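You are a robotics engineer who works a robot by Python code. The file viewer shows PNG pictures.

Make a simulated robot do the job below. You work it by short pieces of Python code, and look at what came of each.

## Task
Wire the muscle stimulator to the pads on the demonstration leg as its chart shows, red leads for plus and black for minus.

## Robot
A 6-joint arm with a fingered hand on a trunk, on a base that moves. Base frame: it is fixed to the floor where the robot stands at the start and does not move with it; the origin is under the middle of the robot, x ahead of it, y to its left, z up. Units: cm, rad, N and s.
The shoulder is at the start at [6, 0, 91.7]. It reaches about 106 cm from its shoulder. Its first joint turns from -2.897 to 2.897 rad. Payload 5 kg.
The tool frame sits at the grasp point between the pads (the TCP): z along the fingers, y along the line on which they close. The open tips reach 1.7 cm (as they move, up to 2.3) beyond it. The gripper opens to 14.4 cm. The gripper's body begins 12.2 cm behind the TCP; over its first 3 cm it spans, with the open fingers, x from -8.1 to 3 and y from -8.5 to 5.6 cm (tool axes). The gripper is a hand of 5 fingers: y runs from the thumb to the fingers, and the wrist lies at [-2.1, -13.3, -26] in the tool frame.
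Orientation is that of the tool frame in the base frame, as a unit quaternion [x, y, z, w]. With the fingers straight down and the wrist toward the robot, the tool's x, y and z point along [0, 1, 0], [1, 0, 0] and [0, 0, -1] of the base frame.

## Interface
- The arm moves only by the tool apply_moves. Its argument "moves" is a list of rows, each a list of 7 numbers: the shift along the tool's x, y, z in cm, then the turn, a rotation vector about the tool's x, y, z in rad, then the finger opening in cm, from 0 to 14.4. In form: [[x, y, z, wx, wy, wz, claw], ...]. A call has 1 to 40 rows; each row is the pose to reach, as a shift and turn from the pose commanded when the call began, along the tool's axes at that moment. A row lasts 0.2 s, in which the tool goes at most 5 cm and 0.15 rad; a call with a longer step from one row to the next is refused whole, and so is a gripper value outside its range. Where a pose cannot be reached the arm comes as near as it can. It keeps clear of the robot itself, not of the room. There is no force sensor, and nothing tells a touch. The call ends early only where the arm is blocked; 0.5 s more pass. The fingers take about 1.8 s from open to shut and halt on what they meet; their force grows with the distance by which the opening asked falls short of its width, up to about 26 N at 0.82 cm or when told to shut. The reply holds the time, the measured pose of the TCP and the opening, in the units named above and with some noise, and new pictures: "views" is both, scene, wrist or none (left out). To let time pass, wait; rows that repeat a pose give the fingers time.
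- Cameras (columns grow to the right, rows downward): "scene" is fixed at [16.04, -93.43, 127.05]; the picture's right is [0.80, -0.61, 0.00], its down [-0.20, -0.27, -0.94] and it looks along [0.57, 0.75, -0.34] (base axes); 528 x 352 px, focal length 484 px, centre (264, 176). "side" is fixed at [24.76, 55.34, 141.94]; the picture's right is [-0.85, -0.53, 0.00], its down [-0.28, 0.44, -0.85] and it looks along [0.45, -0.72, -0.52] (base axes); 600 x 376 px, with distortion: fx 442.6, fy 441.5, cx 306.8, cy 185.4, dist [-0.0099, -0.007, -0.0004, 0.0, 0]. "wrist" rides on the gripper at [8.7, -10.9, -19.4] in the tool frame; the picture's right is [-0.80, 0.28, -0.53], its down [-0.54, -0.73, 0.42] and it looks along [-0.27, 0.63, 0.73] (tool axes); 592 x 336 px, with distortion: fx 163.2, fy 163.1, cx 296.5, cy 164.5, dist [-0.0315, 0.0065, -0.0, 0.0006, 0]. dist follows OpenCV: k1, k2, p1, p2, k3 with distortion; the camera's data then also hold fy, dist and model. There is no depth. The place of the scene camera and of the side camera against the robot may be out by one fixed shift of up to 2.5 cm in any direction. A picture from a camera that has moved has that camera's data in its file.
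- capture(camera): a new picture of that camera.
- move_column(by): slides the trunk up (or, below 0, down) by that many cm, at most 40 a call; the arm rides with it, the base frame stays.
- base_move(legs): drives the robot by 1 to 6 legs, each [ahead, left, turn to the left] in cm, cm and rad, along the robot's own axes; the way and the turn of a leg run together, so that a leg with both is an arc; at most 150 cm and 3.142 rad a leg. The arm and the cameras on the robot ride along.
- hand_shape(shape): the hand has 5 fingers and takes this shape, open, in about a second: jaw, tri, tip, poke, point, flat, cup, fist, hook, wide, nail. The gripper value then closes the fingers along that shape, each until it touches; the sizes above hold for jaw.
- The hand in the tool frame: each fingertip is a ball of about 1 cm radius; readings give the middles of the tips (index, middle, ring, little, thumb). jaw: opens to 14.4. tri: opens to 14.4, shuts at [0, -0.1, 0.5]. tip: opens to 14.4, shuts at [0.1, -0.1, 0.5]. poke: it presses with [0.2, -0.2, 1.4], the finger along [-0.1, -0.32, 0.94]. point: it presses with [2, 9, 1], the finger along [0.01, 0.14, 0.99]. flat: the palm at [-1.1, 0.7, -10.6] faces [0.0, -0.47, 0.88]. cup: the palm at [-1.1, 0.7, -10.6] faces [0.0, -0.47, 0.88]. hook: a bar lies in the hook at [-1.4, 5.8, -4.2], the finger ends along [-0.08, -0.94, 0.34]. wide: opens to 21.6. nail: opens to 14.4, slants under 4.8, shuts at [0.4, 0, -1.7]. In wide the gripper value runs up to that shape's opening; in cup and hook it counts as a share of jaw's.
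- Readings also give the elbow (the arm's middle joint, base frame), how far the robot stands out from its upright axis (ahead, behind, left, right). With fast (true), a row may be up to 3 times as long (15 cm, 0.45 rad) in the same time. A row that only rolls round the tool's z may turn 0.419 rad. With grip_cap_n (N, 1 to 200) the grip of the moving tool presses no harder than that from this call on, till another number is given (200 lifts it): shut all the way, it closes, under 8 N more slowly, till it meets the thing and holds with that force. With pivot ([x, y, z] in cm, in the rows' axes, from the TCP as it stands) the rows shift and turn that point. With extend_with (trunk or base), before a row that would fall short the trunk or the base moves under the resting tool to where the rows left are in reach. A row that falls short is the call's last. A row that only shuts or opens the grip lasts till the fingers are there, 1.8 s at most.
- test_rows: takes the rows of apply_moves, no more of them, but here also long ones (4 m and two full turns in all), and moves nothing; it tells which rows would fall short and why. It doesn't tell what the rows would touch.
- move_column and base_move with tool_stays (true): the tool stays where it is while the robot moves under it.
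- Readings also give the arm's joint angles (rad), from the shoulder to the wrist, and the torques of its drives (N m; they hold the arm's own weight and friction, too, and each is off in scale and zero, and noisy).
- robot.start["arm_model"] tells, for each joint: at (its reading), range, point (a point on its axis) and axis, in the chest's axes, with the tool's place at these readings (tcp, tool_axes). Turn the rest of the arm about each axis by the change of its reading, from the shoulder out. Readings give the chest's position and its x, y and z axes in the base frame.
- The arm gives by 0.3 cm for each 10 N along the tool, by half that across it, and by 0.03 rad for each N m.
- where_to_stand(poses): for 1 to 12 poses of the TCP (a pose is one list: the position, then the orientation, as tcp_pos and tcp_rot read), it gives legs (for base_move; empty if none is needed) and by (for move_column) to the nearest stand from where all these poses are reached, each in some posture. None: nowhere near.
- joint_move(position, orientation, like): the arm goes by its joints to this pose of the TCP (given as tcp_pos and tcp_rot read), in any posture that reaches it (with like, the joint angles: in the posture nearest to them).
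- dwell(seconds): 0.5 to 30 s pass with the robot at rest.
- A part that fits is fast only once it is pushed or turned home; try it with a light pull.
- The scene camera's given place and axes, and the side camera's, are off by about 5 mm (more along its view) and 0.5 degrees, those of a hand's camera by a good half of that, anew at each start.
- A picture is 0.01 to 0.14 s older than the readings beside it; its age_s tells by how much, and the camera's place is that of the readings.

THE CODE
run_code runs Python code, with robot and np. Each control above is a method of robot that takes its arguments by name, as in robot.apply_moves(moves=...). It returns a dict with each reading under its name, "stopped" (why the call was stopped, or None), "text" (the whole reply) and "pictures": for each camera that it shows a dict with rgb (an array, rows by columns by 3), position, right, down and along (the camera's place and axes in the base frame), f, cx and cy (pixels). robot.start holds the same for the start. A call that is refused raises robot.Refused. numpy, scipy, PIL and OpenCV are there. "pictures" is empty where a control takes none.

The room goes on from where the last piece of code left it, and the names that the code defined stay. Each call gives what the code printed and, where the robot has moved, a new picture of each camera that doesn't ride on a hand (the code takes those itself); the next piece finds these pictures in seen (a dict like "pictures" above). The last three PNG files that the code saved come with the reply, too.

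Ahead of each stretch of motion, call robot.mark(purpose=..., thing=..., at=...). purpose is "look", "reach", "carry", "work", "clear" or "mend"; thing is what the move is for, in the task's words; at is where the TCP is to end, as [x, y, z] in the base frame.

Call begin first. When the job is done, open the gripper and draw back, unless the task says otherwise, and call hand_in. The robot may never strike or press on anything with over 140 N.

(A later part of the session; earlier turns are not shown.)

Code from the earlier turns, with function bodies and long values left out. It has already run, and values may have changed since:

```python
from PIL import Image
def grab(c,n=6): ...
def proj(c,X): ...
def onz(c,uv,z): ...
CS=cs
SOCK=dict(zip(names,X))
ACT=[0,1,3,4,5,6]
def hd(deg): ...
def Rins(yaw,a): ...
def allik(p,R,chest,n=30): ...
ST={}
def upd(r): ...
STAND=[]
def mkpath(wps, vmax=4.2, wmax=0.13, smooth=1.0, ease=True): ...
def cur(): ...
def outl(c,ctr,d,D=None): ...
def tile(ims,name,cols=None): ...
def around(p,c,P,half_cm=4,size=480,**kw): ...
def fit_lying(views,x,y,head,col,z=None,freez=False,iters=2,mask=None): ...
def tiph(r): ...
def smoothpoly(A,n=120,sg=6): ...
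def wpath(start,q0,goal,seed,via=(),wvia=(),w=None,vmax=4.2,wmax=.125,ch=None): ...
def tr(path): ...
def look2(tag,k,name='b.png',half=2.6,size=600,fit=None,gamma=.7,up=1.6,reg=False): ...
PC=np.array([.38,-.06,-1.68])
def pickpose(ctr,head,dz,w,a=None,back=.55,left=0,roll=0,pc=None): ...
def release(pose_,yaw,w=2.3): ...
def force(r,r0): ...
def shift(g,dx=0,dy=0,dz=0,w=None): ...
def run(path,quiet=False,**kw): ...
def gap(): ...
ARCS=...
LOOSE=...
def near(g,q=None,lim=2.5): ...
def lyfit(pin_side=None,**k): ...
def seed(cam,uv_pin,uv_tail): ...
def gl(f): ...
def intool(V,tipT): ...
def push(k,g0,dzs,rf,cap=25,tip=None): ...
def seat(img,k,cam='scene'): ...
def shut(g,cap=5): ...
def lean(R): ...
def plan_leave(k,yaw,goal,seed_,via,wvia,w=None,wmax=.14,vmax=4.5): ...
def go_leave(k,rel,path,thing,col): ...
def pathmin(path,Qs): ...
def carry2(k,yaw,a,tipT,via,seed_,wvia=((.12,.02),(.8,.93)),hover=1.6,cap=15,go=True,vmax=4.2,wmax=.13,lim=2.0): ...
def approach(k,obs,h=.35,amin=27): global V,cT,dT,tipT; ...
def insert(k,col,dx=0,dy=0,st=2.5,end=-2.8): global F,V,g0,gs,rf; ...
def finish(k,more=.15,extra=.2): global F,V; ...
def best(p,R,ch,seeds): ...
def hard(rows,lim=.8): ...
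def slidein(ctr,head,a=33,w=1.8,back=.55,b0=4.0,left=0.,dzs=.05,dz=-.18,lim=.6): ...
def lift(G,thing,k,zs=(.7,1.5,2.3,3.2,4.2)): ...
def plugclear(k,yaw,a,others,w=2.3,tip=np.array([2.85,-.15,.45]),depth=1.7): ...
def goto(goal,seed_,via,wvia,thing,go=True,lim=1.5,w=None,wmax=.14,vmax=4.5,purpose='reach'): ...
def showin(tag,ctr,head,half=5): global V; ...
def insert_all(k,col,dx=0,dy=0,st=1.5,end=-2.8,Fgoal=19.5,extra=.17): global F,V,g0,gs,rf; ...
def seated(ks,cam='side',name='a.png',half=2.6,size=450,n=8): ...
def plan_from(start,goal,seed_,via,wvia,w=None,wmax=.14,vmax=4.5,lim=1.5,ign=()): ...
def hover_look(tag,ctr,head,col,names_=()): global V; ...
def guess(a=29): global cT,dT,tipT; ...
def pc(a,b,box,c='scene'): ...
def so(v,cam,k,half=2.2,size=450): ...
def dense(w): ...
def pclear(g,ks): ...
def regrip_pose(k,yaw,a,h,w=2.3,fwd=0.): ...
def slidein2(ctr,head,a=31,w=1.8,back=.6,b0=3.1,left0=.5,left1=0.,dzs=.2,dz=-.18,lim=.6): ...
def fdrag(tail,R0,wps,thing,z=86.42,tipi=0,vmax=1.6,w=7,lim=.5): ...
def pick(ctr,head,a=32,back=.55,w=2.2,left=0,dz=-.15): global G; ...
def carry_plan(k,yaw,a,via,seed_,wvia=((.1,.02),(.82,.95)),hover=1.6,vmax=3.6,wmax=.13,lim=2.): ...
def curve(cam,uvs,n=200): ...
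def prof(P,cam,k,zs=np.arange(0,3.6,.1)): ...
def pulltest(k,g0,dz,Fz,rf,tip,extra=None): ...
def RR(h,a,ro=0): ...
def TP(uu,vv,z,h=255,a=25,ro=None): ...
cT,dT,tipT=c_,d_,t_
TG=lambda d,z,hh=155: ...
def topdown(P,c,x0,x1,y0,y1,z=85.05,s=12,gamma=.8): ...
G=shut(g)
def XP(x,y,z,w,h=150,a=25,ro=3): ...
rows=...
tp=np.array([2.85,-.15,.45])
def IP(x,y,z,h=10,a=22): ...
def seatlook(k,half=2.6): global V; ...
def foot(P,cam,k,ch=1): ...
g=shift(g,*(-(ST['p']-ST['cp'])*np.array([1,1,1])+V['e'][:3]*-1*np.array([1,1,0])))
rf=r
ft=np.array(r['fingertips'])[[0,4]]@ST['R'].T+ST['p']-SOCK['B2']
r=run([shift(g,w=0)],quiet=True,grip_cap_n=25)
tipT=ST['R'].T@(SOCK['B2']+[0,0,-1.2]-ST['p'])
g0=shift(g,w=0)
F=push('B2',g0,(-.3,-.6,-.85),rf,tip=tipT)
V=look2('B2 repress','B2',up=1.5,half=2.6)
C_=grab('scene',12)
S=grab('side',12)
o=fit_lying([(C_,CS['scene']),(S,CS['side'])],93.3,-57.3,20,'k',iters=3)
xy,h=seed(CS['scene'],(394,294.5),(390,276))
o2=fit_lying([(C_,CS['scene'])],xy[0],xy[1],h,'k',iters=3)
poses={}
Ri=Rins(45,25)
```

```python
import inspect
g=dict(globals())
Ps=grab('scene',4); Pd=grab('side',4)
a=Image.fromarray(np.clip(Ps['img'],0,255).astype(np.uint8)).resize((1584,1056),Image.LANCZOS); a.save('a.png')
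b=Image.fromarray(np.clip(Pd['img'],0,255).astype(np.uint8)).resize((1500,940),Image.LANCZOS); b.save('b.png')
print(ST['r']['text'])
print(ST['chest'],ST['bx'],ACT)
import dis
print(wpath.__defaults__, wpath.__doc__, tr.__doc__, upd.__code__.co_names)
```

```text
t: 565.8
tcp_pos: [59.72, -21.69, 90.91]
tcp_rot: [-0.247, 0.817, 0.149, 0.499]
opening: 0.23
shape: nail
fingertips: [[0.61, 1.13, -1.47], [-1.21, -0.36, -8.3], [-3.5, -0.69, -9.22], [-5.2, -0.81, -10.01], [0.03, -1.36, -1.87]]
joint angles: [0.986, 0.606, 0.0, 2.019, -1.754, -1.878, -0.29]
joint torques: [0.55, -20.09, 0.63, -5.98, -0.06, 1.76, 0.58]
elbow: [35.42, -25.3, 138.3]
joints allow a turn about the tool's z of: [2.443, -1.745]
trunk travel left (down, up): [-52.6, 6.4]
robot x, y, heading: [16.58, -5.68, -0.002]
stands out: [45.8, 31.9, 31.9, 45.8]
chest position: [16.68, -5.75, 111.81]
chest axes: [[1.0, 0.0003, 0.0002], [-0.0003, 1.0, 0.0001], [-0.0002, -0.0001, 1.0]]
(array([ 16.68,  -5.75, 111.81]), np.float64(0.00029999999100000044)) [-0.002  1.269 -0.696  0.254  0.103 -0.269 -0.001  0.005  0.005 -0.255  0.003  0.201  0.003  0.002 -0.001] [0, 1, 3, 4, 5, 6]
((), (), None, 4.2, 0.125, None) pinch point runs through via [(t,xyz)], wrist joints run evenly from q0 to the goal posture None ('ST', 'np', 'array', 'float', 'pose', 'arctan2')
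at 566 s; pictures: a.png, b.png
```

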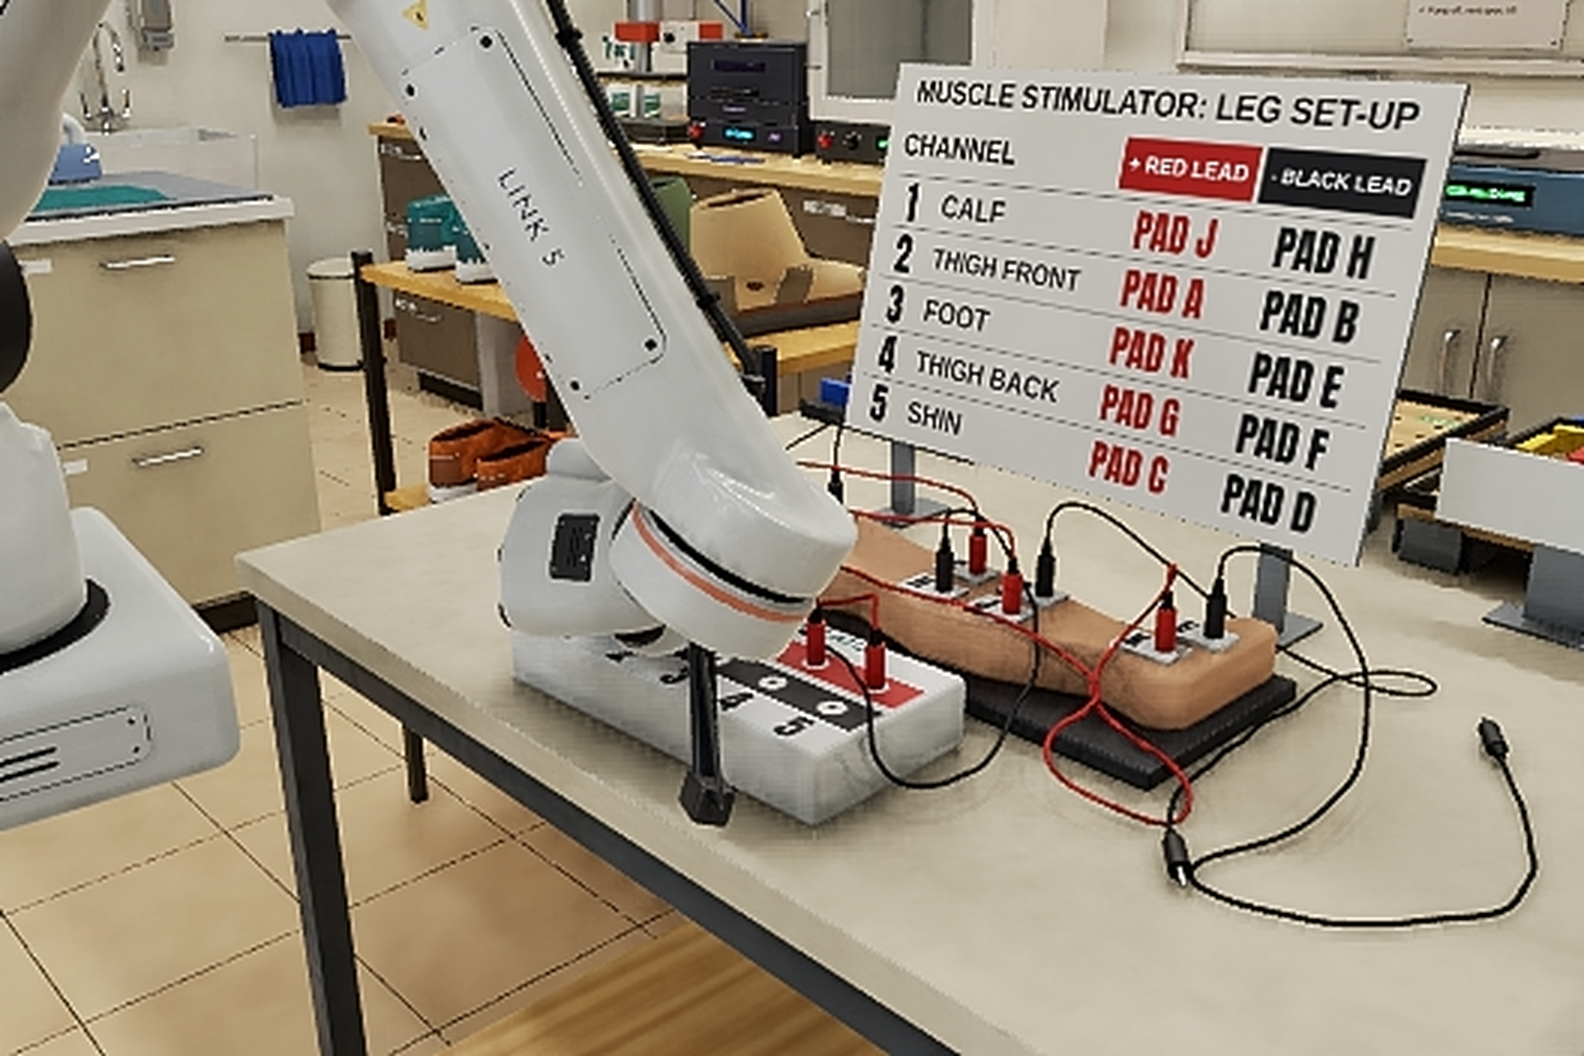

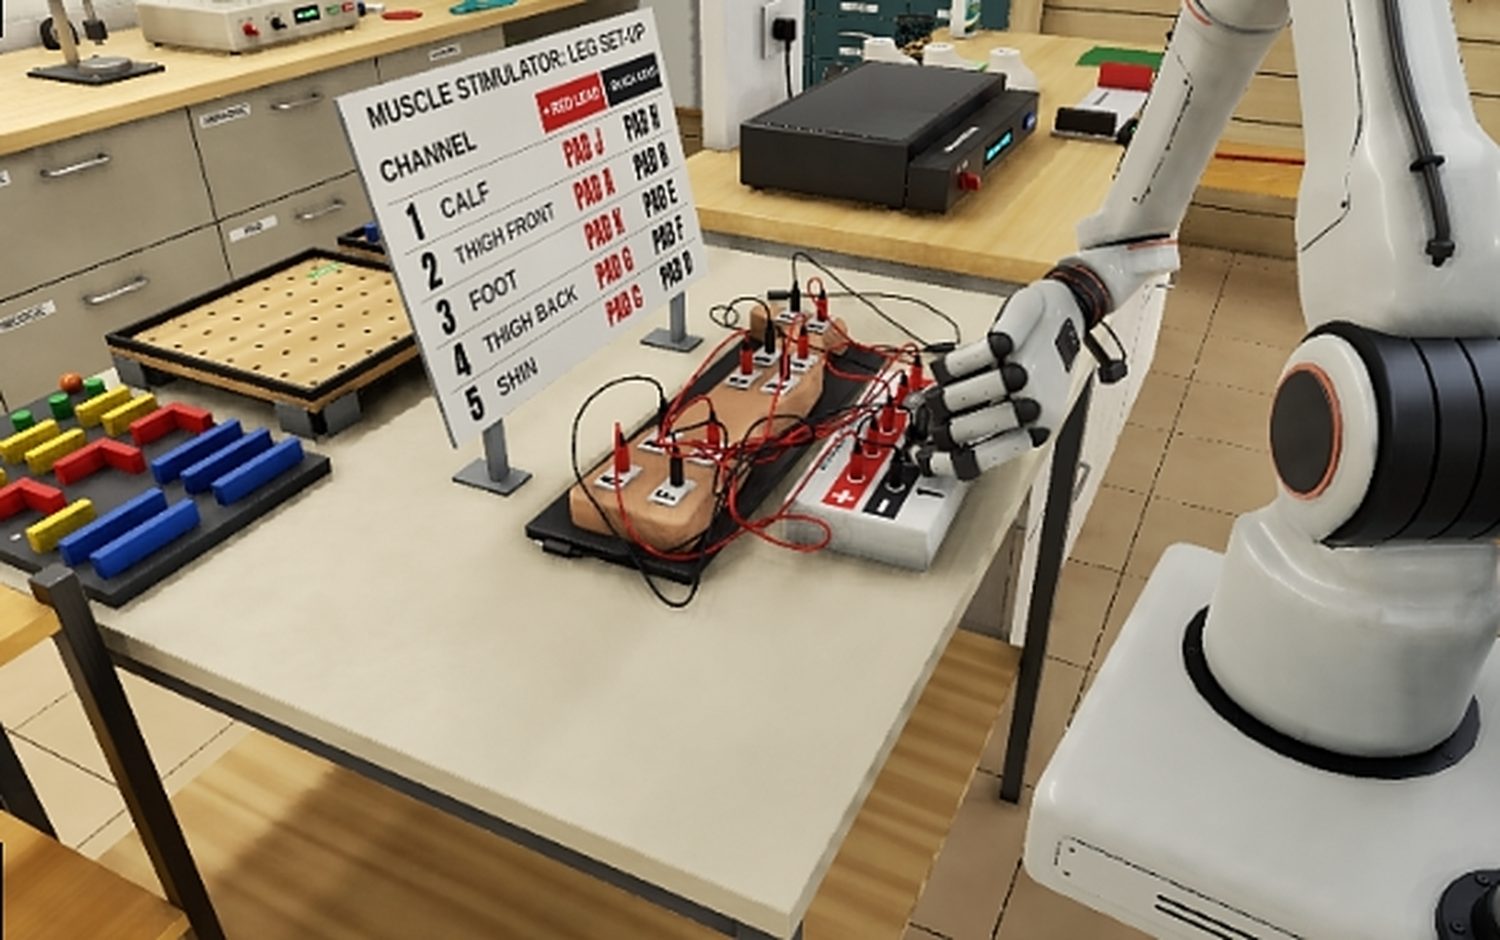

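```python
ctr=np.array([93.75,-56.6,85.5]); head=35
rel=[ST['neutral']]+release(ST['neutral'],33)
goal=pickpose(ctr,head,2.4,2.2,a=31)
seeds=[[-.2,.9,0,1.0,.78,.48,-.52],[-.2,.9,0,1.0,-2.12,-.48,2.87]]
print(best(goal[0],goal[1],ST['chest'],seeds))
for hh in (30,35,40):
    for aa in (27,31,35):
        g_=pickpose(ctr,hh,-.17,2.2,a=aa); print(hh,aa,best(g_[0],g_[1],ST['chest'],seeds),near(g_))
print(ARCS)
```

```text
[[0.76, 1.08, 0.0, 1.01, 0.71, 0.46, -0.4], [0.76, 1.08, 0.0, 1.01, -2.2, -0.46, 2.97]]
30 27 [[0.72, 1.08, 0.0, 1.05, 0.48, 0.34, -0.08], [0.72, 1.08, 0.0, 1.04, -2.5, -0.34, 3.23]] {'arcE': (0.5, 12), 'KC2': (0.6, 0)}
30 31 [[0.74, 1.08, 0.0, 1.07, 0.76, 0.33, -0.32], [0.74, 1.08, 0.0, 1.07, -2.22, -0.33, 2.99]] {'arcE': (0.4, 12), 'KC2': (0.6, 0)}
30 35 [[0.76, 1.09, 0.0, 1.09, 1.01, 0.36, -0.55], [0.76, 1.09, 0.0, 1.08, -1.95, -0.36, 2.77]] {'arcE': (0.3, 11), 'KC2': (0.6, 0)}
35 27 [[0.74, 1.11, 0.0, 0.99, 0.57, 0.42, -0.29], [0.74, 1.11, 0.0, 0.99, -2.35, -0.42, 3.07]] {'arcE': (0.9, 11), 'KC2': (0.6, 6)}
35 31 [[0.76, 1.12, 0.0, 1.0, 0.78, 0.44, -0.46], [0.76, 1.12, 0.0, 1.0, -2.14, -0.44, 2.9]] {'arcE': (0.8, 11), 'KC2': (0.6, 6)}
35 35 [[0.78, 1.13, 0.0, 1.01, 0.95, 0.47, -0.62], [0.78, 1.13, 0.0, 1.01, -1.95, -0.47, 2.76]] {'arcE': (0.7, 11), 'KC2': (0.6, 6)}
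40 27 [[0.76, 1.15, 0.0, 0.92, 0.61, 0.52, -0.44], [0.76, 1.15, 0.0, 0.92, -2.27, -0.52, 2.97]] {'arcE': (1.3, 11), 'KC2': (0.5, 6)}
40 31 [[0.78, 1.16, 0.0, 0.92, 0.75, 0.55, -0.56], [0.78, 1.16, 0.0, 0.92, -2.11, -0.55, 2.87]] {'arcE': (1.3, 11), 'KC2': (0.5, 6)}
40 35 [[0.8, 1.18, 0.0, 0.92, 0.88, 0.58, -0.66], [0.8, 1.18, 0.0, 0.92, -1.96, -0.58, 2.78]] {'arcE': (1.2, 11), 'KC2': (0.5, 6)}
{'A': [(78.8, -6.2, 94), (78.4, -5.4, 96), (76, -3, 94.5), (72, -1.5, 89.5), (67, -3, 88)], 'F': [(73.5, -6.9, 94), (72.5, -6.5, 96.3), (68, -6, 94.5), (63, -3, 89)], 'B': [(79.45, -13.24, 94), (80.5, -12.2, 96.3), (85, -8, 95), (91.5, -3, 91), (94, -2.5, 89)], 'G': [(74.5, -13.8, 94), (75, -12.5, 96), (75, -8, 96), (71, -6, 95)], 'C': [(79.95, -27.7, 94), (79.8, -26.5, 95.5), (79, -18, 96), (76, -10, 96), (71, -6, 95)], 'tangle': [(63, -8, 92), (67, -5, 92), (71, -8, 96), (68, -12, 98), (74, -8, 95)], 'D': [(80.6, -33.2, 94), (81.5, -34, 96), (86, -38, 94.5), (91, -42, 89), (95, -46, 86), (97, -48, 86.5)], 'R4': [(63.9, -30.9, 93), (64.2, -29.5, 95), (66, -22, 95), (69, -12, 94.5)], 'R5': [(64.6, -35.4, 93), (64.8, -34, 94.8), (65, -24, 93.5), (66, -12, 92)], 'J': [(76.9, -33.9, 94), (76.5, -32, 96), (74, -22, 96), (70, -10, 95)], 'H': [(76.04, -28.7, 94), (77, -29.5, 95.5), (78.2, -32.5, 93), (77.5, -36, 91), (73, -41, 87.5), (66, -43.5, 88)], 'E': [(83.85, -43.8, 94), (84.5, -45, 96), (85, -52, 94), (79, -58, 87)], 'R3': [(63.1, -26.4, 93), (64, -26.4, 95), (68, -28, 94), (69, -38, 90)], 'K': [(80.05, -43.3, 94), (79.5, -42, 96), (75, -40, 92), (71, -44, 88)], 'B1': [(58.1, -17.85, 93), (60, -18, 94.3), (64, -19, 93), (67, -26, 91), (66.5, -35, 90.5), (64, -44, 90), (70, -47, 91)], 'R1': [(61.7, -17.3, 93), (62, -16, 95.3), (63, -11, 94), (65, -4, 91)], 'R2': [(62.4, -21.8, 93),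 (63, -20.5, 95), (65, -14, 94), (66, -7, 91)]}
at 566 s; pictures: none, as the robot has not moved
```

```python
ARCS['E']=[(83.85,-43.8,94),(84.5,-45,96),(85,-51,94.5),(82,-55,90),(77,-55.5,86.5)]
p0_=rel[-1][0]+rel[-1][1]@PC; print(p0_)
for wv,wm in ((((.1,.02),(.86,.97)),.14),(((.12,.02),(.8,.97)),.12),(((.12,.02),(.75,.97)),.11)):
    path=plan_from(rel[-1],goal,[.76,1.08,0,1.0,.71,.46,-.4],[(.1,(55.5,-25,97)),(.25,(57,-32,104)),(.55,(74,-52,107)),(.78,(91,-58,100)),(.9,(93.3,-57,93))],wv,wmax=wm,ign=('plugB2',))
    if path is not None:
        ok=tr(rel+path); print(len(path),ok)
        if ok: break
```

```text
[ 56.823 -23.493  92.684]
rows 29 margin [1.62 0.98 0.01 1.12 0.96 2.6 ] q6 [-1.9   0.46] qend [ 0.76  1.08  0.    1.01  0.71  0.46 -0.4 ]
  near: {'table': (2.54, 0, 28), 'stim': (3.3, 0, 0), 'plugB1': (3.44, 0, 0), 'plugB2': (1.96, 0, 0), 'arcE': (2.02, 10, 28), 'KC2': (2.18, 0, 28)}
every row is in reach
29 True
at 566 s; pictures: scene, side
```

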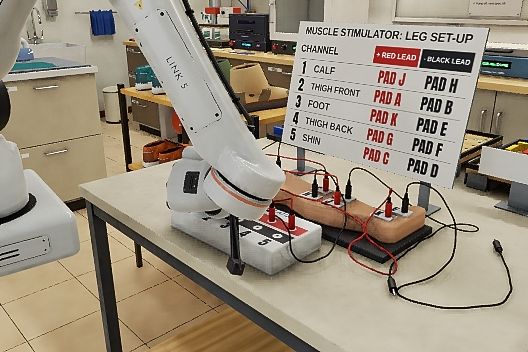

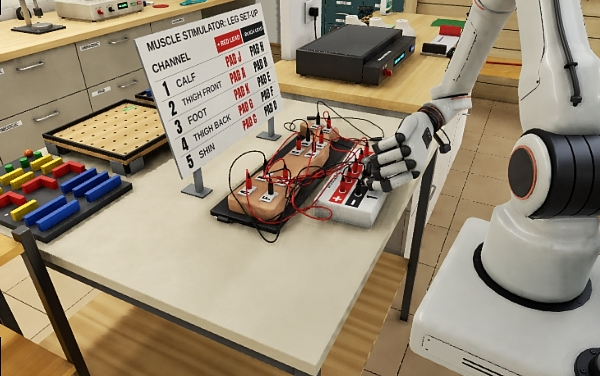

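```python
r=go_leave('B2',rel,path,'free plug of the black lead from pad E','black')
hover_look('KC2 hover',ctr,head,'k')
seated(['B1','B2','R1','R2'],'scene')
```

```text
gap 4.48
t 575.4 tcp [94.14, -56.74, 87.12] err [ 0.36 -0.08  0.05] open 2.27 q [0.76, 1.07, 0.0, 1.01, 0.71, 0.47, -0.41] tau2 -43.3 tips [0.43, 2.2, -1.59] [0.19, -2.28, -1.62]
wrist fit (array([ 93.656, -56.711,  85.509]), np.float64(39.41422712907721), np.float64(0.24352538678530503))
at 575 s; pictures: scene, side, b.png, a.png
```

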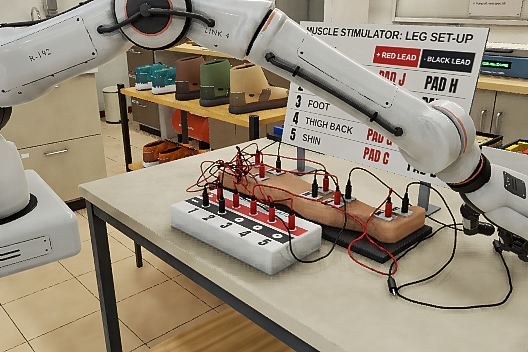

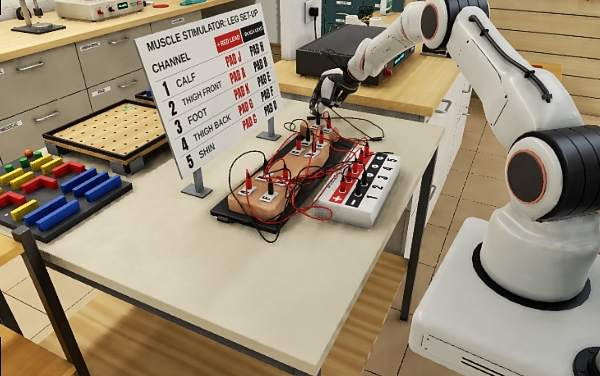

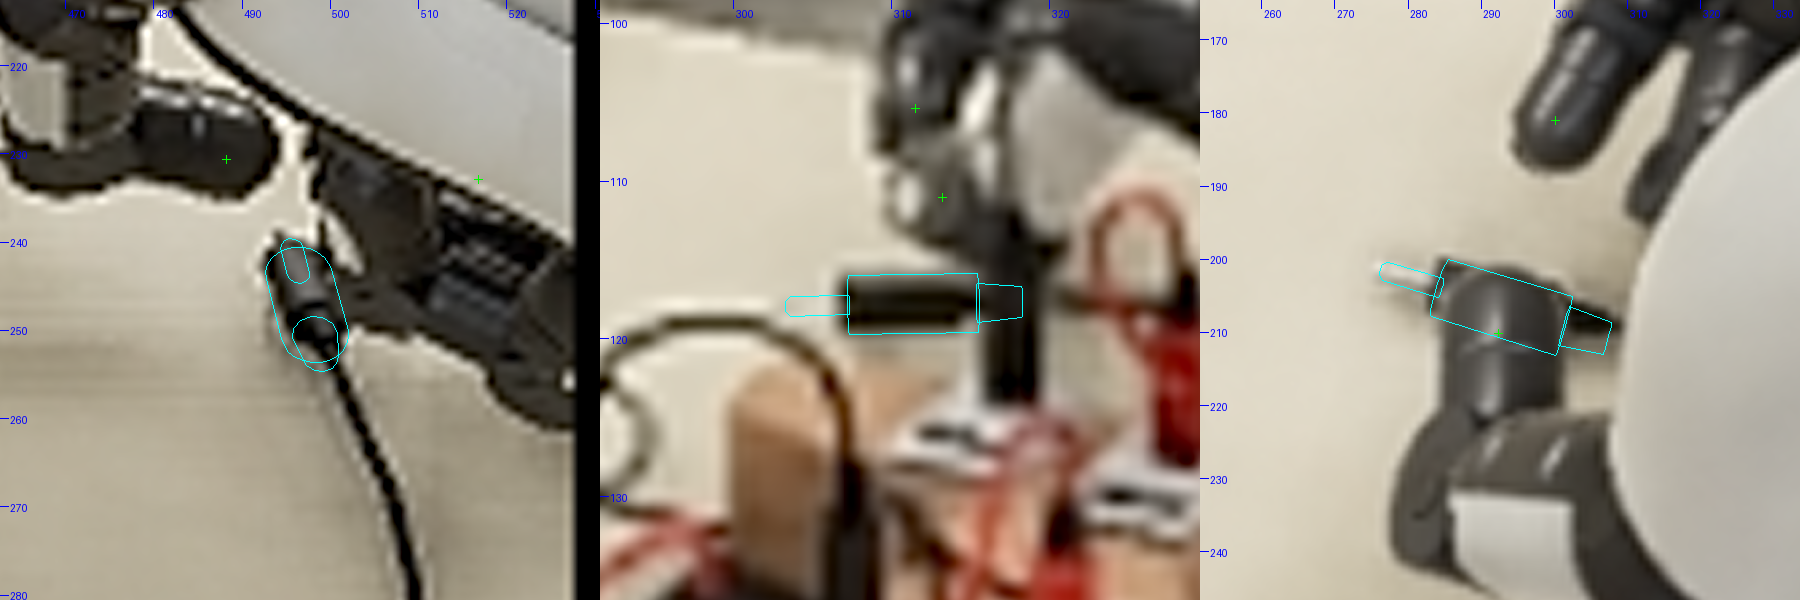

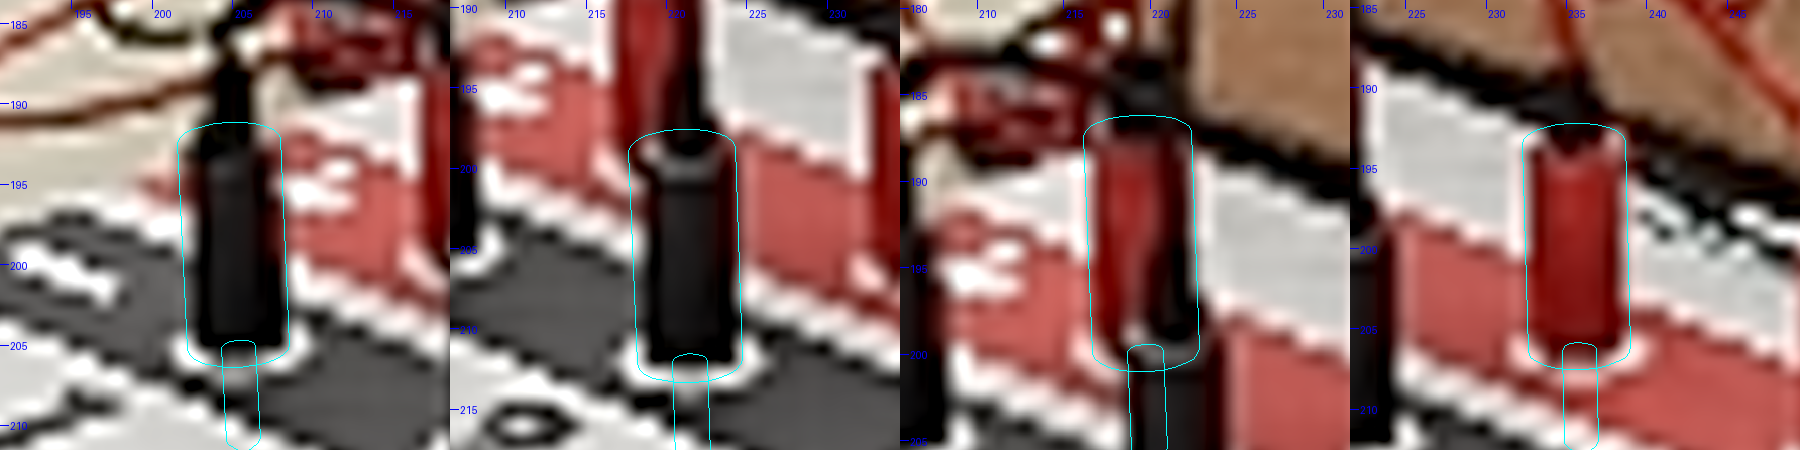

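```python
ctr=np.array([93.8,-56.6,85.5]); head=37
ok=pick(ctr,head,a=31,back=.65,dz=-.17); print(ok,gap())
if ok: lift(G,'black plug of pad E to channel 3 minus','B3')
showin('KC2 up',ST['p']+ST['R']@np.array([.58,-.15,-.82]),head)
```

```text
down [86.332 86.243] F [-0.2 -0.6  0. ]
shut [86.325 86.388] F [-0.3 -0.9 -0.4] gap 2.79 [ 0.51  1.16 -1.66] [ 0.37 -1.63 -1.81] 0.5
True 2.79
t 579.9 tcp [93.74, -56.76, 88.92] err [ 0.17 -0.09  0.22] open 0.42 q [0.77, 1.06, 0.0, 0.99, 0.66, 0.53, -0.42] tau2 -43.4 tips [0.51, 1.16, -1.66] [0.23, -1.45, -1.79]
gap 2.61
at 580 s; pictures: scene, side, b.png
```

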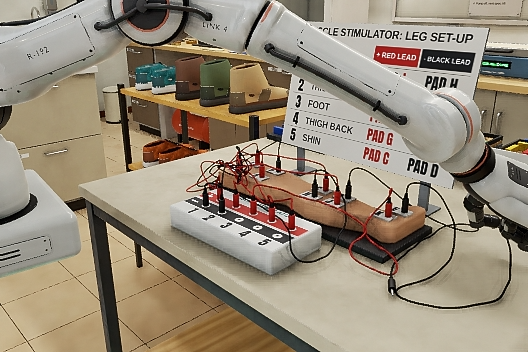

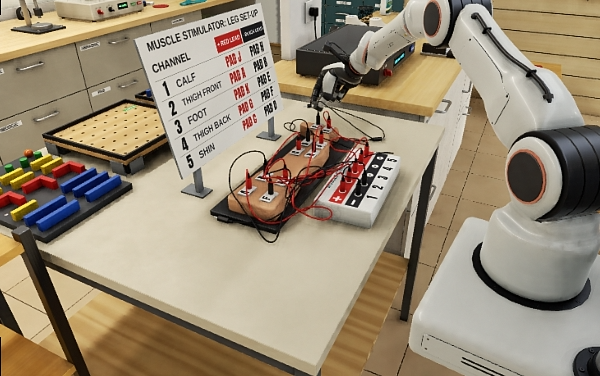

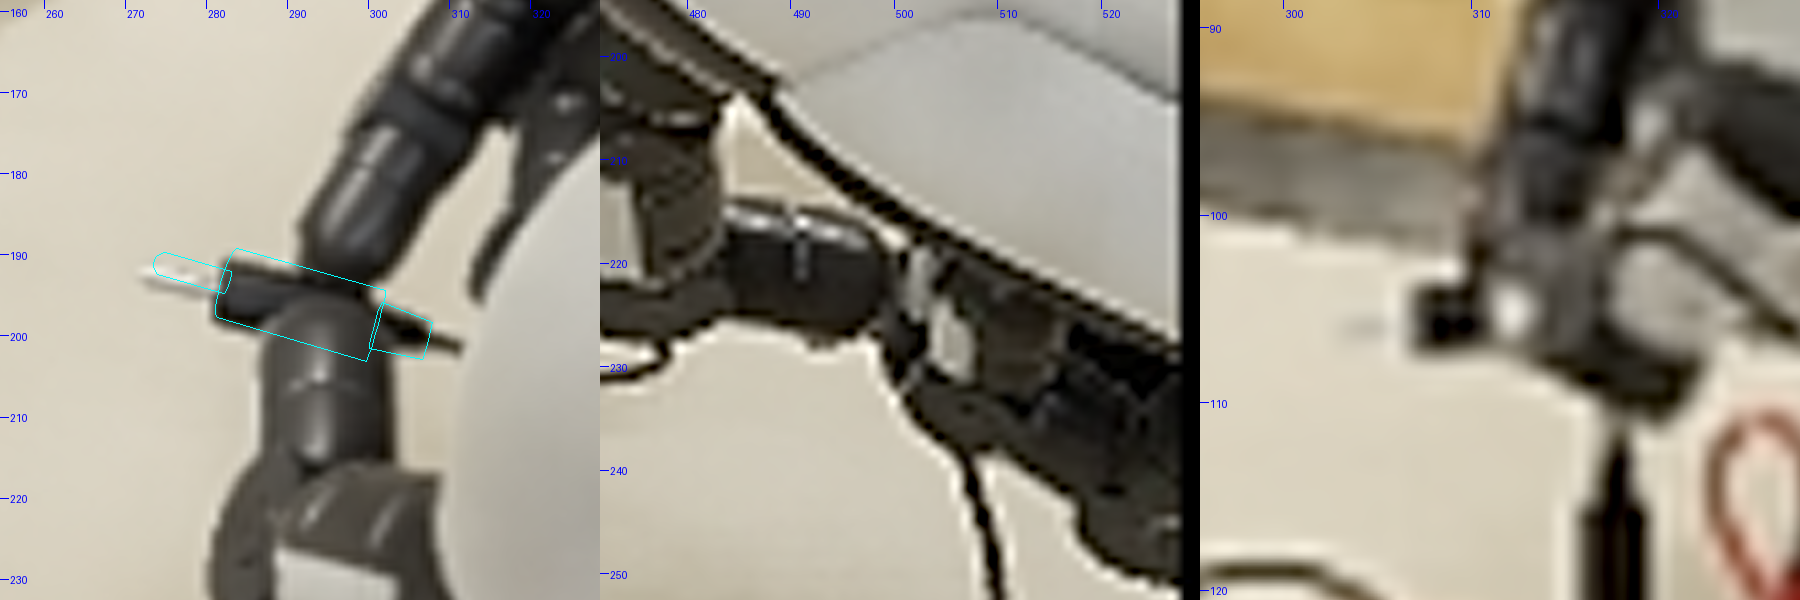

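```python
LOOSE.pop('KC2',None); guess(26)
for yaw in (28,32,36,40):
    print(yaw,{k:round(v_,2) for k,v_ in plugclear('B3',yaw,27,['B2','R2','R3','R4','B1']).items()})
sav=dict(ARCS); ARCS.pop('E')
for k_ in ('R3','R4','B1','R2'): ARCS.pop(k_)
sB=[.95,.55,0,2.1,-1.7,-1.9,-.3]
for wv,wm in ((((.1,.02),(.75,.95)),.13),(((.08,.02),(.7,.95)),.12)):
    path=carry_plan('B3',33,27,[(.12,(91.5,-56,96)),(.33,(80,-46,106)),(.55,(69,-27,110)),(.7,(63.5,-19,108)),(.84,(59.3,-24.5,101))],sB,wvia=wv,wmax=wm,lim=1.3)
    if path: break
ARCS.update(sav)
print(len(path)); print(np.array([p_+R_@cT for p_,R_,_ in path]).round(1))
```

```text
28 {'B2': np.float64(1.37), 'R2': np.float64(4.04), 'R3': np.float64(2.66), 'R4': np.float64(2.15), 'B1': np.float64(5.08)}
32 {'B2': np.float64(1.52), 'R2': np.float64(4.2), 'R3': np.float64(2.53), 'R4': np.float64(1.81), 'B1': np.float64(5.42)}
36 {'B2': np.float64(1.68), 'R2': np.float64(4.37), 'R3': np.float64(2.39), 'R4': np.float64(1.45), 'B1': np.float64(5.75)}
40 {'B2': np.float64(1.84), 'R2': np.float64(4.53), 'R3': np.float64(2.25), 'R4': np.float64(1.09), 'B1': np.float64(6.02)}
rows 32 margin [1.83 1.06 0.03 1.16 0.84 2.57] q6 [ 0.5  -2.03] qend [ 1.03  0.62  0.    1.89 -1.7  -2.03 -0.14]
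  near: {'stim': (3.68, 0, 31), 'plugR4': (2.54, 8, 31), 'plugR3': (2.66, 6, 31), 'plugB2': (2.54, 0, 31), 'arcR5': (3.17, 8, 31)}
at depth {'stim': (0.5, 0), 'plugR4': (1.6, 8), 'plugR3': (2.3, 6), 'plugB2': (1.4, 0)}
every row is in reach
32
[[ 93.1 -56.2  91.2]
 [ 92.  -55.5  93.8]
 [ 90.8 -54.8  95.5]
 [ 89.7 -53.9  96.7]
 [ 88.5 -53.   97.9]
 [ 87.3 -52.   99. ]
 [ 86.  -51.  100.1]
 [ 84.7 -50.  101.2]
 [ 83.4 -48.9 102.3]
 [ 82.1 -47.6 103.3]
 [ 80.8 -46.2 104.2]
 [ 79.6 -44.6 105.1]
 [ 78.3 -42.8 105.8]
 [ 77.  -40.8 106.4]
 [ 75.8 -38.6 107. ]
 [ 74.5 -36.3 107.5]
 [ 73.2 -34.  108. ]
 [ 72.  -31.8 108.4]
 [ 70.7 -29.6 108.7]
 [ 69.5 -27.6 108.9]
 [ 68.4 -25.7 108.8]
 [ 67.4 -24.1 108.6]
 [ 66.5 -22.8 108.2]
 [ 65.6 -21.8 107.8]
 [ 64.8 -21.1 107.2]
 [ 63.9 -20.8 106.3]
 [ 62.9 -21.2 105.1]
 [ 61.5 -22.5 102.7]
 [ 60.3 -24.3  99.9]
 [ 59.8 -25.7  96.7]
 [ 59.7 -26.6  94.6]
 [ 59.6 -26.9  93.7]]
at 580 s; pictures: scene, side
```

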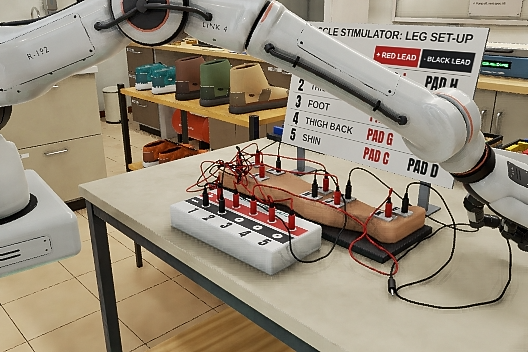

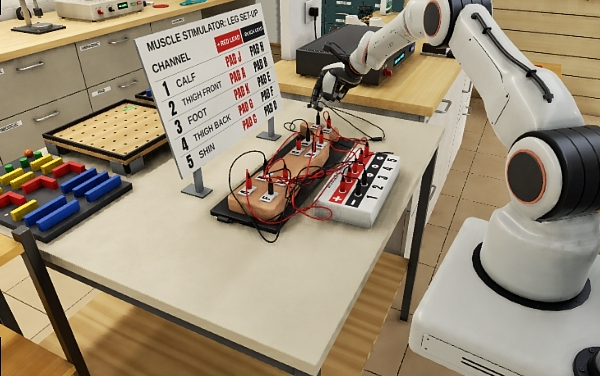

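```python
sav=dict(ARCS)
for k_ in ('R3','R4','B1','R2'): ARCS.pop(k_)
for wv,wm in ((((.1,.02),(.75,.95)),.13),(((.08,.02),(.7,.95)),.12)):
    path=carry_plan('B3',32,27,[(.13,(92,-58,99)),(.33,(82,-49,108)),(.55,(69,-27,111)),(.7,(63.5,-18,108)),(.84,(59.3,-24.5,101))],sB,wvia=wv,wmax=wm,lim=1.3)
    if path: break
ARCS.update(sav)
PP=np.array([p_+R_@cT for p_,R_,_ in path]); n=int(np.argmax(PP[:,1]))+1; print(n,PP[n-1])
r=run(path[:n],grip_cap_n=15); print(gap())
rest=path[n:]
def big(name='a.png',sb=(150,110,528,340),db=(180,60,450,260),k=4):
    global Ps,Pd
    Ps=grab('scene',4); Pd=grab('side',4)
    f=lambda P,b,k:Image.fromarray((255*(np.clip(P['img'],0,255)/255)**.8).astype(np.uint8)).crop(b).resize((int((b[2]-b[0])*k),int((b[3]-b[1])*k)),Image.LANCZOS)
    f(Ps,sb,k).save('a.png'); f(Pd,db,k*1.3).save('b.png')
big()
```

```text
rows 33 margin [1.82 1.04 0.02 1.16 0.85 2.57] q6 [ 0.5  -2.01] qend [ 1.04  0.61  0.    1.91 -1.7  -2.01 -0.15]
  near: {'stim': (3.68, 0, 32), 'plugR4': (2.61, 8, 32), 'plugR3': (2.68, 6, 32), 'plugB2': (2.52, 0, 32), 'arcR5': (3.25, 8, 32), 'arcE': (2.95, 10, 0)}
at depth {'stim': (0.5, 0), 'plugR4': (1.7, 8), 'plugR3': (2.4, 6), 'plugB2': (1.4, 0)}
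every row is in reach
27 [ 63.824 -20.134 106.294]
t 586.6 tcp [64.67, -20.06, 106.48] err [-0.08 -0.29 -0.04] open 0.28 q [0.96, 0.06, 0.0, 2.32, -1.45, -1.74, -0.18] tau2 -16.4 tips [0.5, 0.96, -1.59] [0.31, -1.46, -1.76]
2.42
at 587 s; pictures: scene, side, a.png, b.png
```

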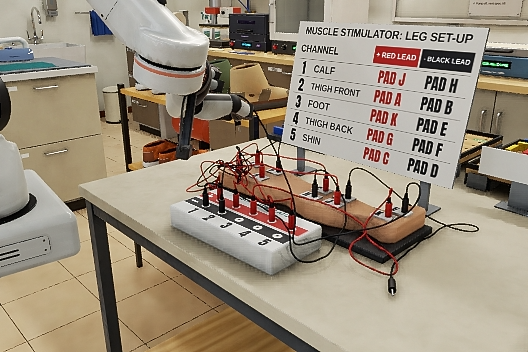

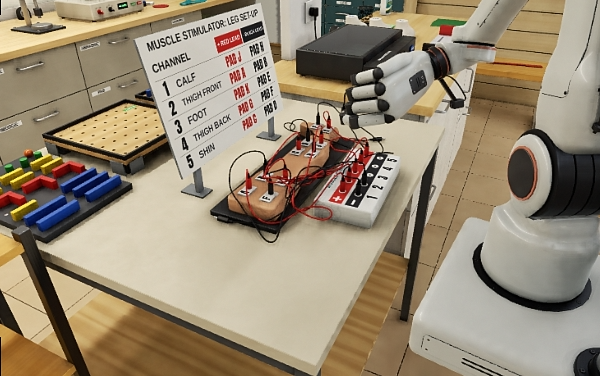

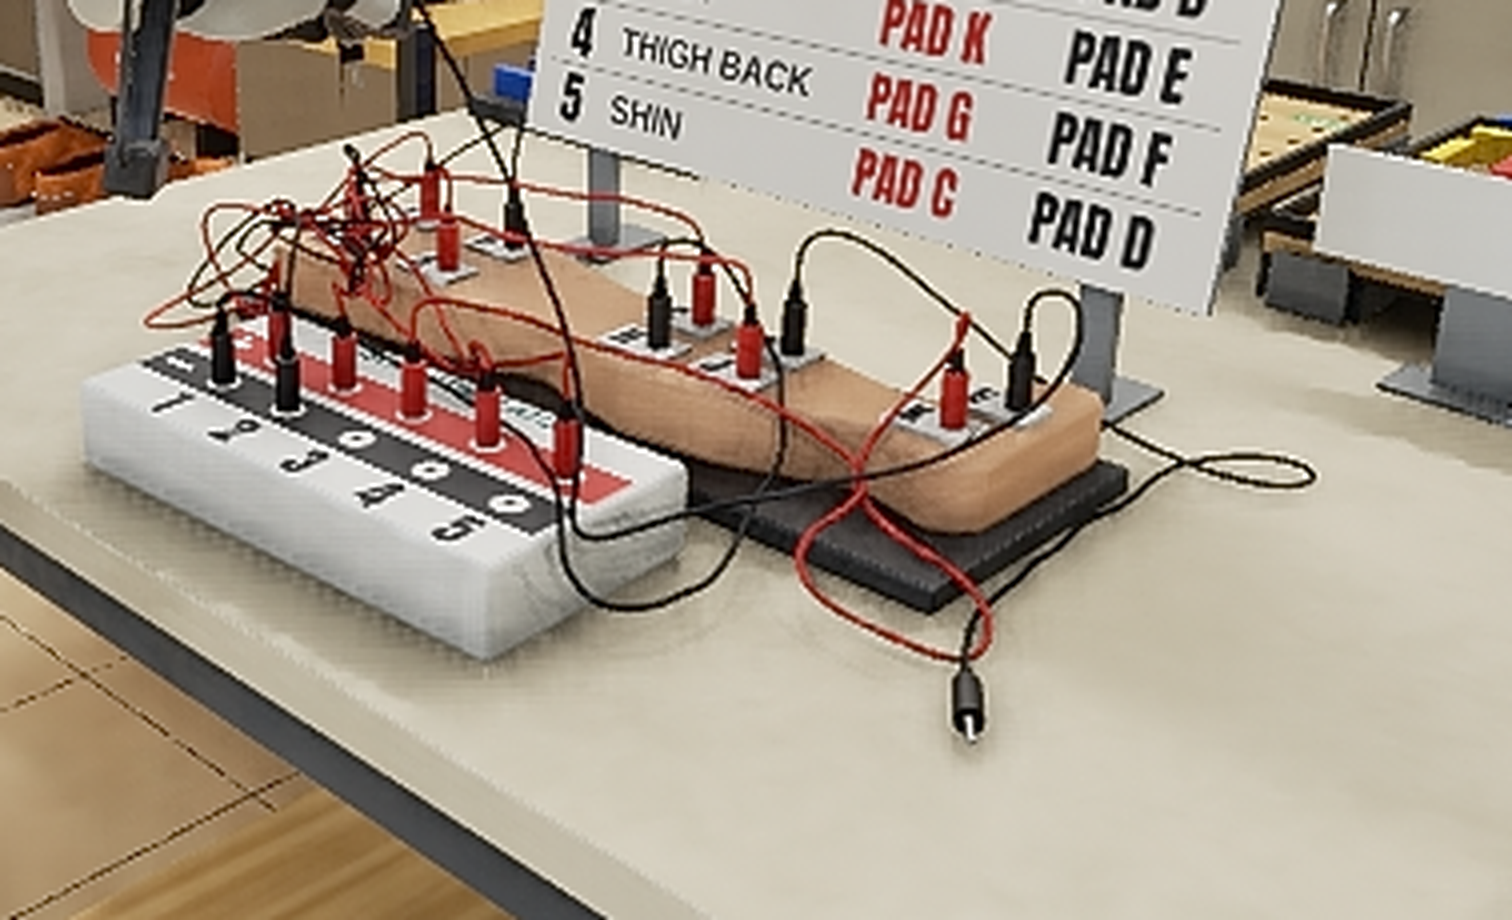

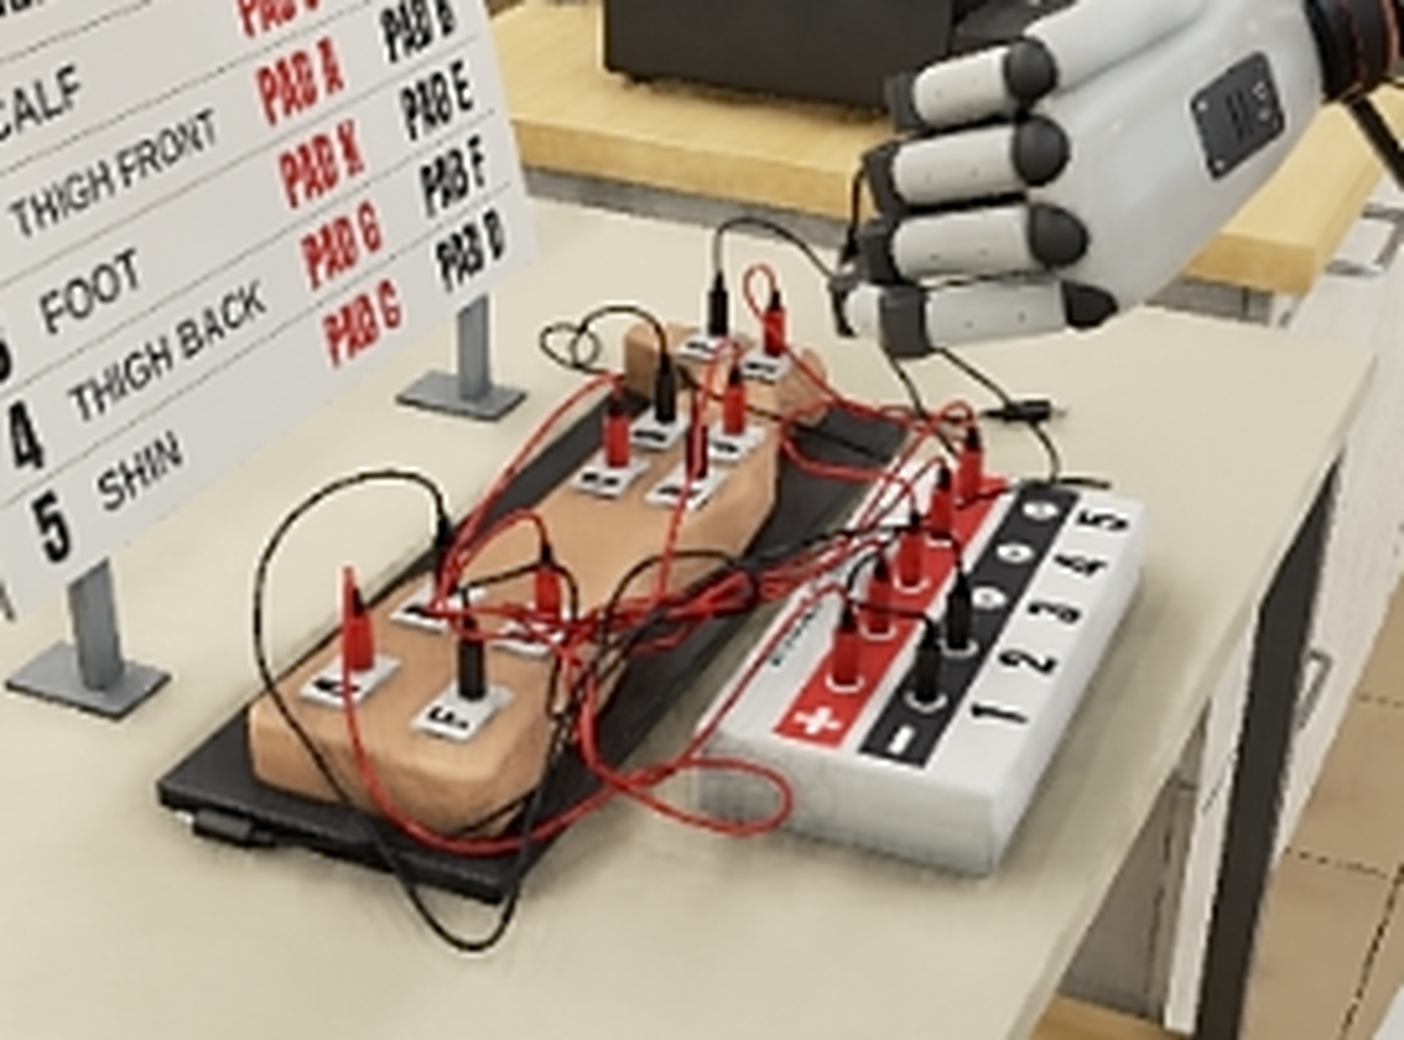

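```python
def tri_curve(sp,dp):
    A=curve(None,sp,60); B=curve(None,dp,600); out=[]
    for a_ in A[::4]:
        zs=np.arange(84.9,115,.05); Pz=np.array([onz(CS['scene'],a_,z) for z in zs]); uv_=proj(CS['side'],Pz)
        d_=np.linalg.norm(uv_[:,None]-B[None],axis=2).min(1); i=np.argmin(d_); out.append(np.r_[Pz[i],d_[i]])
    return np.array(out)
S=lambda L:[(x/4+150-.375,y/4+110-.375) for x,y in L]; D=lambda L:[(x/5.2+180-.4,y/5.2+60-.4) for x,y in L]
print(tri_curve(S([(420,5),(480,120),(525,220),(560,320),(578,400),(572,490),(582,532),(620,537),(700,512),(800,490),(900,470),(1000,425),(1070,360),(1078,310)]),D([(885,345),(915,400),(960,450),(1010,483),(1045,480),(1058,460),(1040,425),(990,385),(945,350),(835,272),(790,230),(745,220)])).round(1))
showin('KC2 top',ST['p']+ST['R']@cT,32)
```

```text
[[ 67.2 -21.6 107.1   0.3]
 [ 66.8 -26.  103.3   0.2]
 [ 66.  -30.1 100.3   0.2]
 [ 65.1 -33.4  97.5   0.2]
 [ 66.1 -33.8  93.8   0.1]
 [ 64.8 -35.8  91.4   0.1]
 [ 61.8 -39.3  90.7   0.1]
 [ 62.4 -39.5  89.2   0.1]
 [ 62.7 -41.3  89.7   0.1]
 [ 67.3 -40.5  88.9   0.2]
 [ 68.1 -44.5  91.2   0.1]
 [ 73.2 -44.7  90.5   0.1]
 [ 75.2 -47.4  92.4   0.2]
 [ 79.  -47.9  93.7   0.1]
 [ 81.5 -47.9  95.4   0.2]]
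at 587 s; pictures: b.png
```

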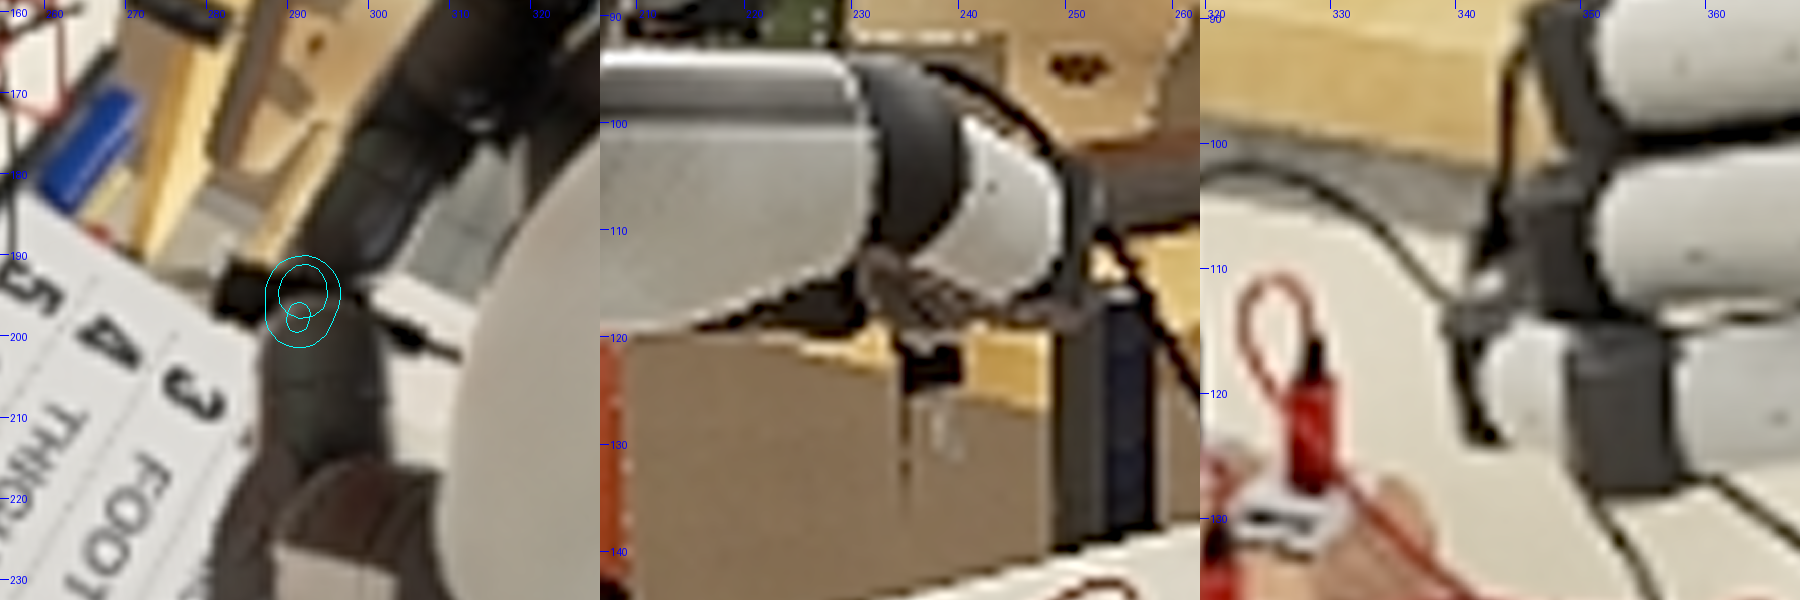

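```python
Ri=Rins(32,27); Rc=cur()[1]
from scipy.spatial.transform import Rotation as Ro, Slerp
sl=Slerp([0,1],Ro.from_matrix([Rc,Ri]))
PG=lambda P,f:(np.array(P,float)-sl(f).as_matrix()@cT,sl(f).as_matrix(),0)
c0=cur()[0]+cur()[1]@cT
pts=smoothpoly(np.array([c0,(68,-21.5,105),(70.5,-25,101.5),(70,-28,99.6)]))
print(pts.shape,pts[0],pts[-1])
s_=np.r_[0,np.cumsum(np.linalg.norm(np.diff(pts,axis=0),axis=1))]
fr=np.array([.1,.27,.46,.65,.82,.94,1])
rows=[PG([np.interp(f_*s_[-1],s_,pts[:,j]) for j in range(3)],f_) for f_ in fr]
for g_ in rows: print((g_[0]+g_[1]@cT).round(1),near(g_,ST['q']))
```

```text
(121, 2) [-20.134 106.294] [-20.134 106.294]
Traceback (most recent call last):
  File "code309", line 10, in <module>
    rows=[PG([np.interp(f_*s_[-1],s_,pts[:,j]) for j in range(3)],f_) for f_ in fr]
                                     ~~~^^^^^
IndexError: index 2 is out of bounds for axis 1 with size 2
at 587 s; pictures: none, as the robot has not moved
```

```python
from scipy.interpolate import CubicSpline
def spl(P,fr):
    P=np.array(P,float); s_=np.r_[0,np.cumsum(np.linalg.norm(np.diff(P,axis=0),axis=1))]; return CubicSpline(s_/s_[-1],P,bc_type='natural')(fr)
fr=np.array([.1,.27,.46,.65,.82,.94,1])
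rows=[PG(P_,f_) for P_,f_ in zip(spl([c0,(68,-21.5,105),(70.5,-25,101.8),(70,-28,100)],fr),fr)]
for g_ in rows: print((g_[0]+g_[1]@cT).round(1),near(g_,ST['q']))
if tr(rows):
    r=run(rows,grip_cap_n=15); big()
```

```text
[ 65.1 -20.4 106. ] {}
[ 67.2 -21.1 105.4] {}
[ 69.1 -22.3 104.1] {}
[ 70.3 -24.1 102.5] {}
[ 70.5 -25.9 101.2] {}
[ 70.2 -27.3 100.4] {}
[ 70. -28. 100.] {}
every row is in reach
t 589.2 tcp [70.92, -27.56, 100.28] err [ 0.16 -0.21  0.14] open 0.14 q [0.89, 0.63, 0.0, 1.65, -1.5, -2.13, 0.16] tau2 -30.6 tips [0.51, 1.02, -1.5] [0.31, -1.46, -1.76]
at 589 s; pictures: scene, side, a.png, b.png
```

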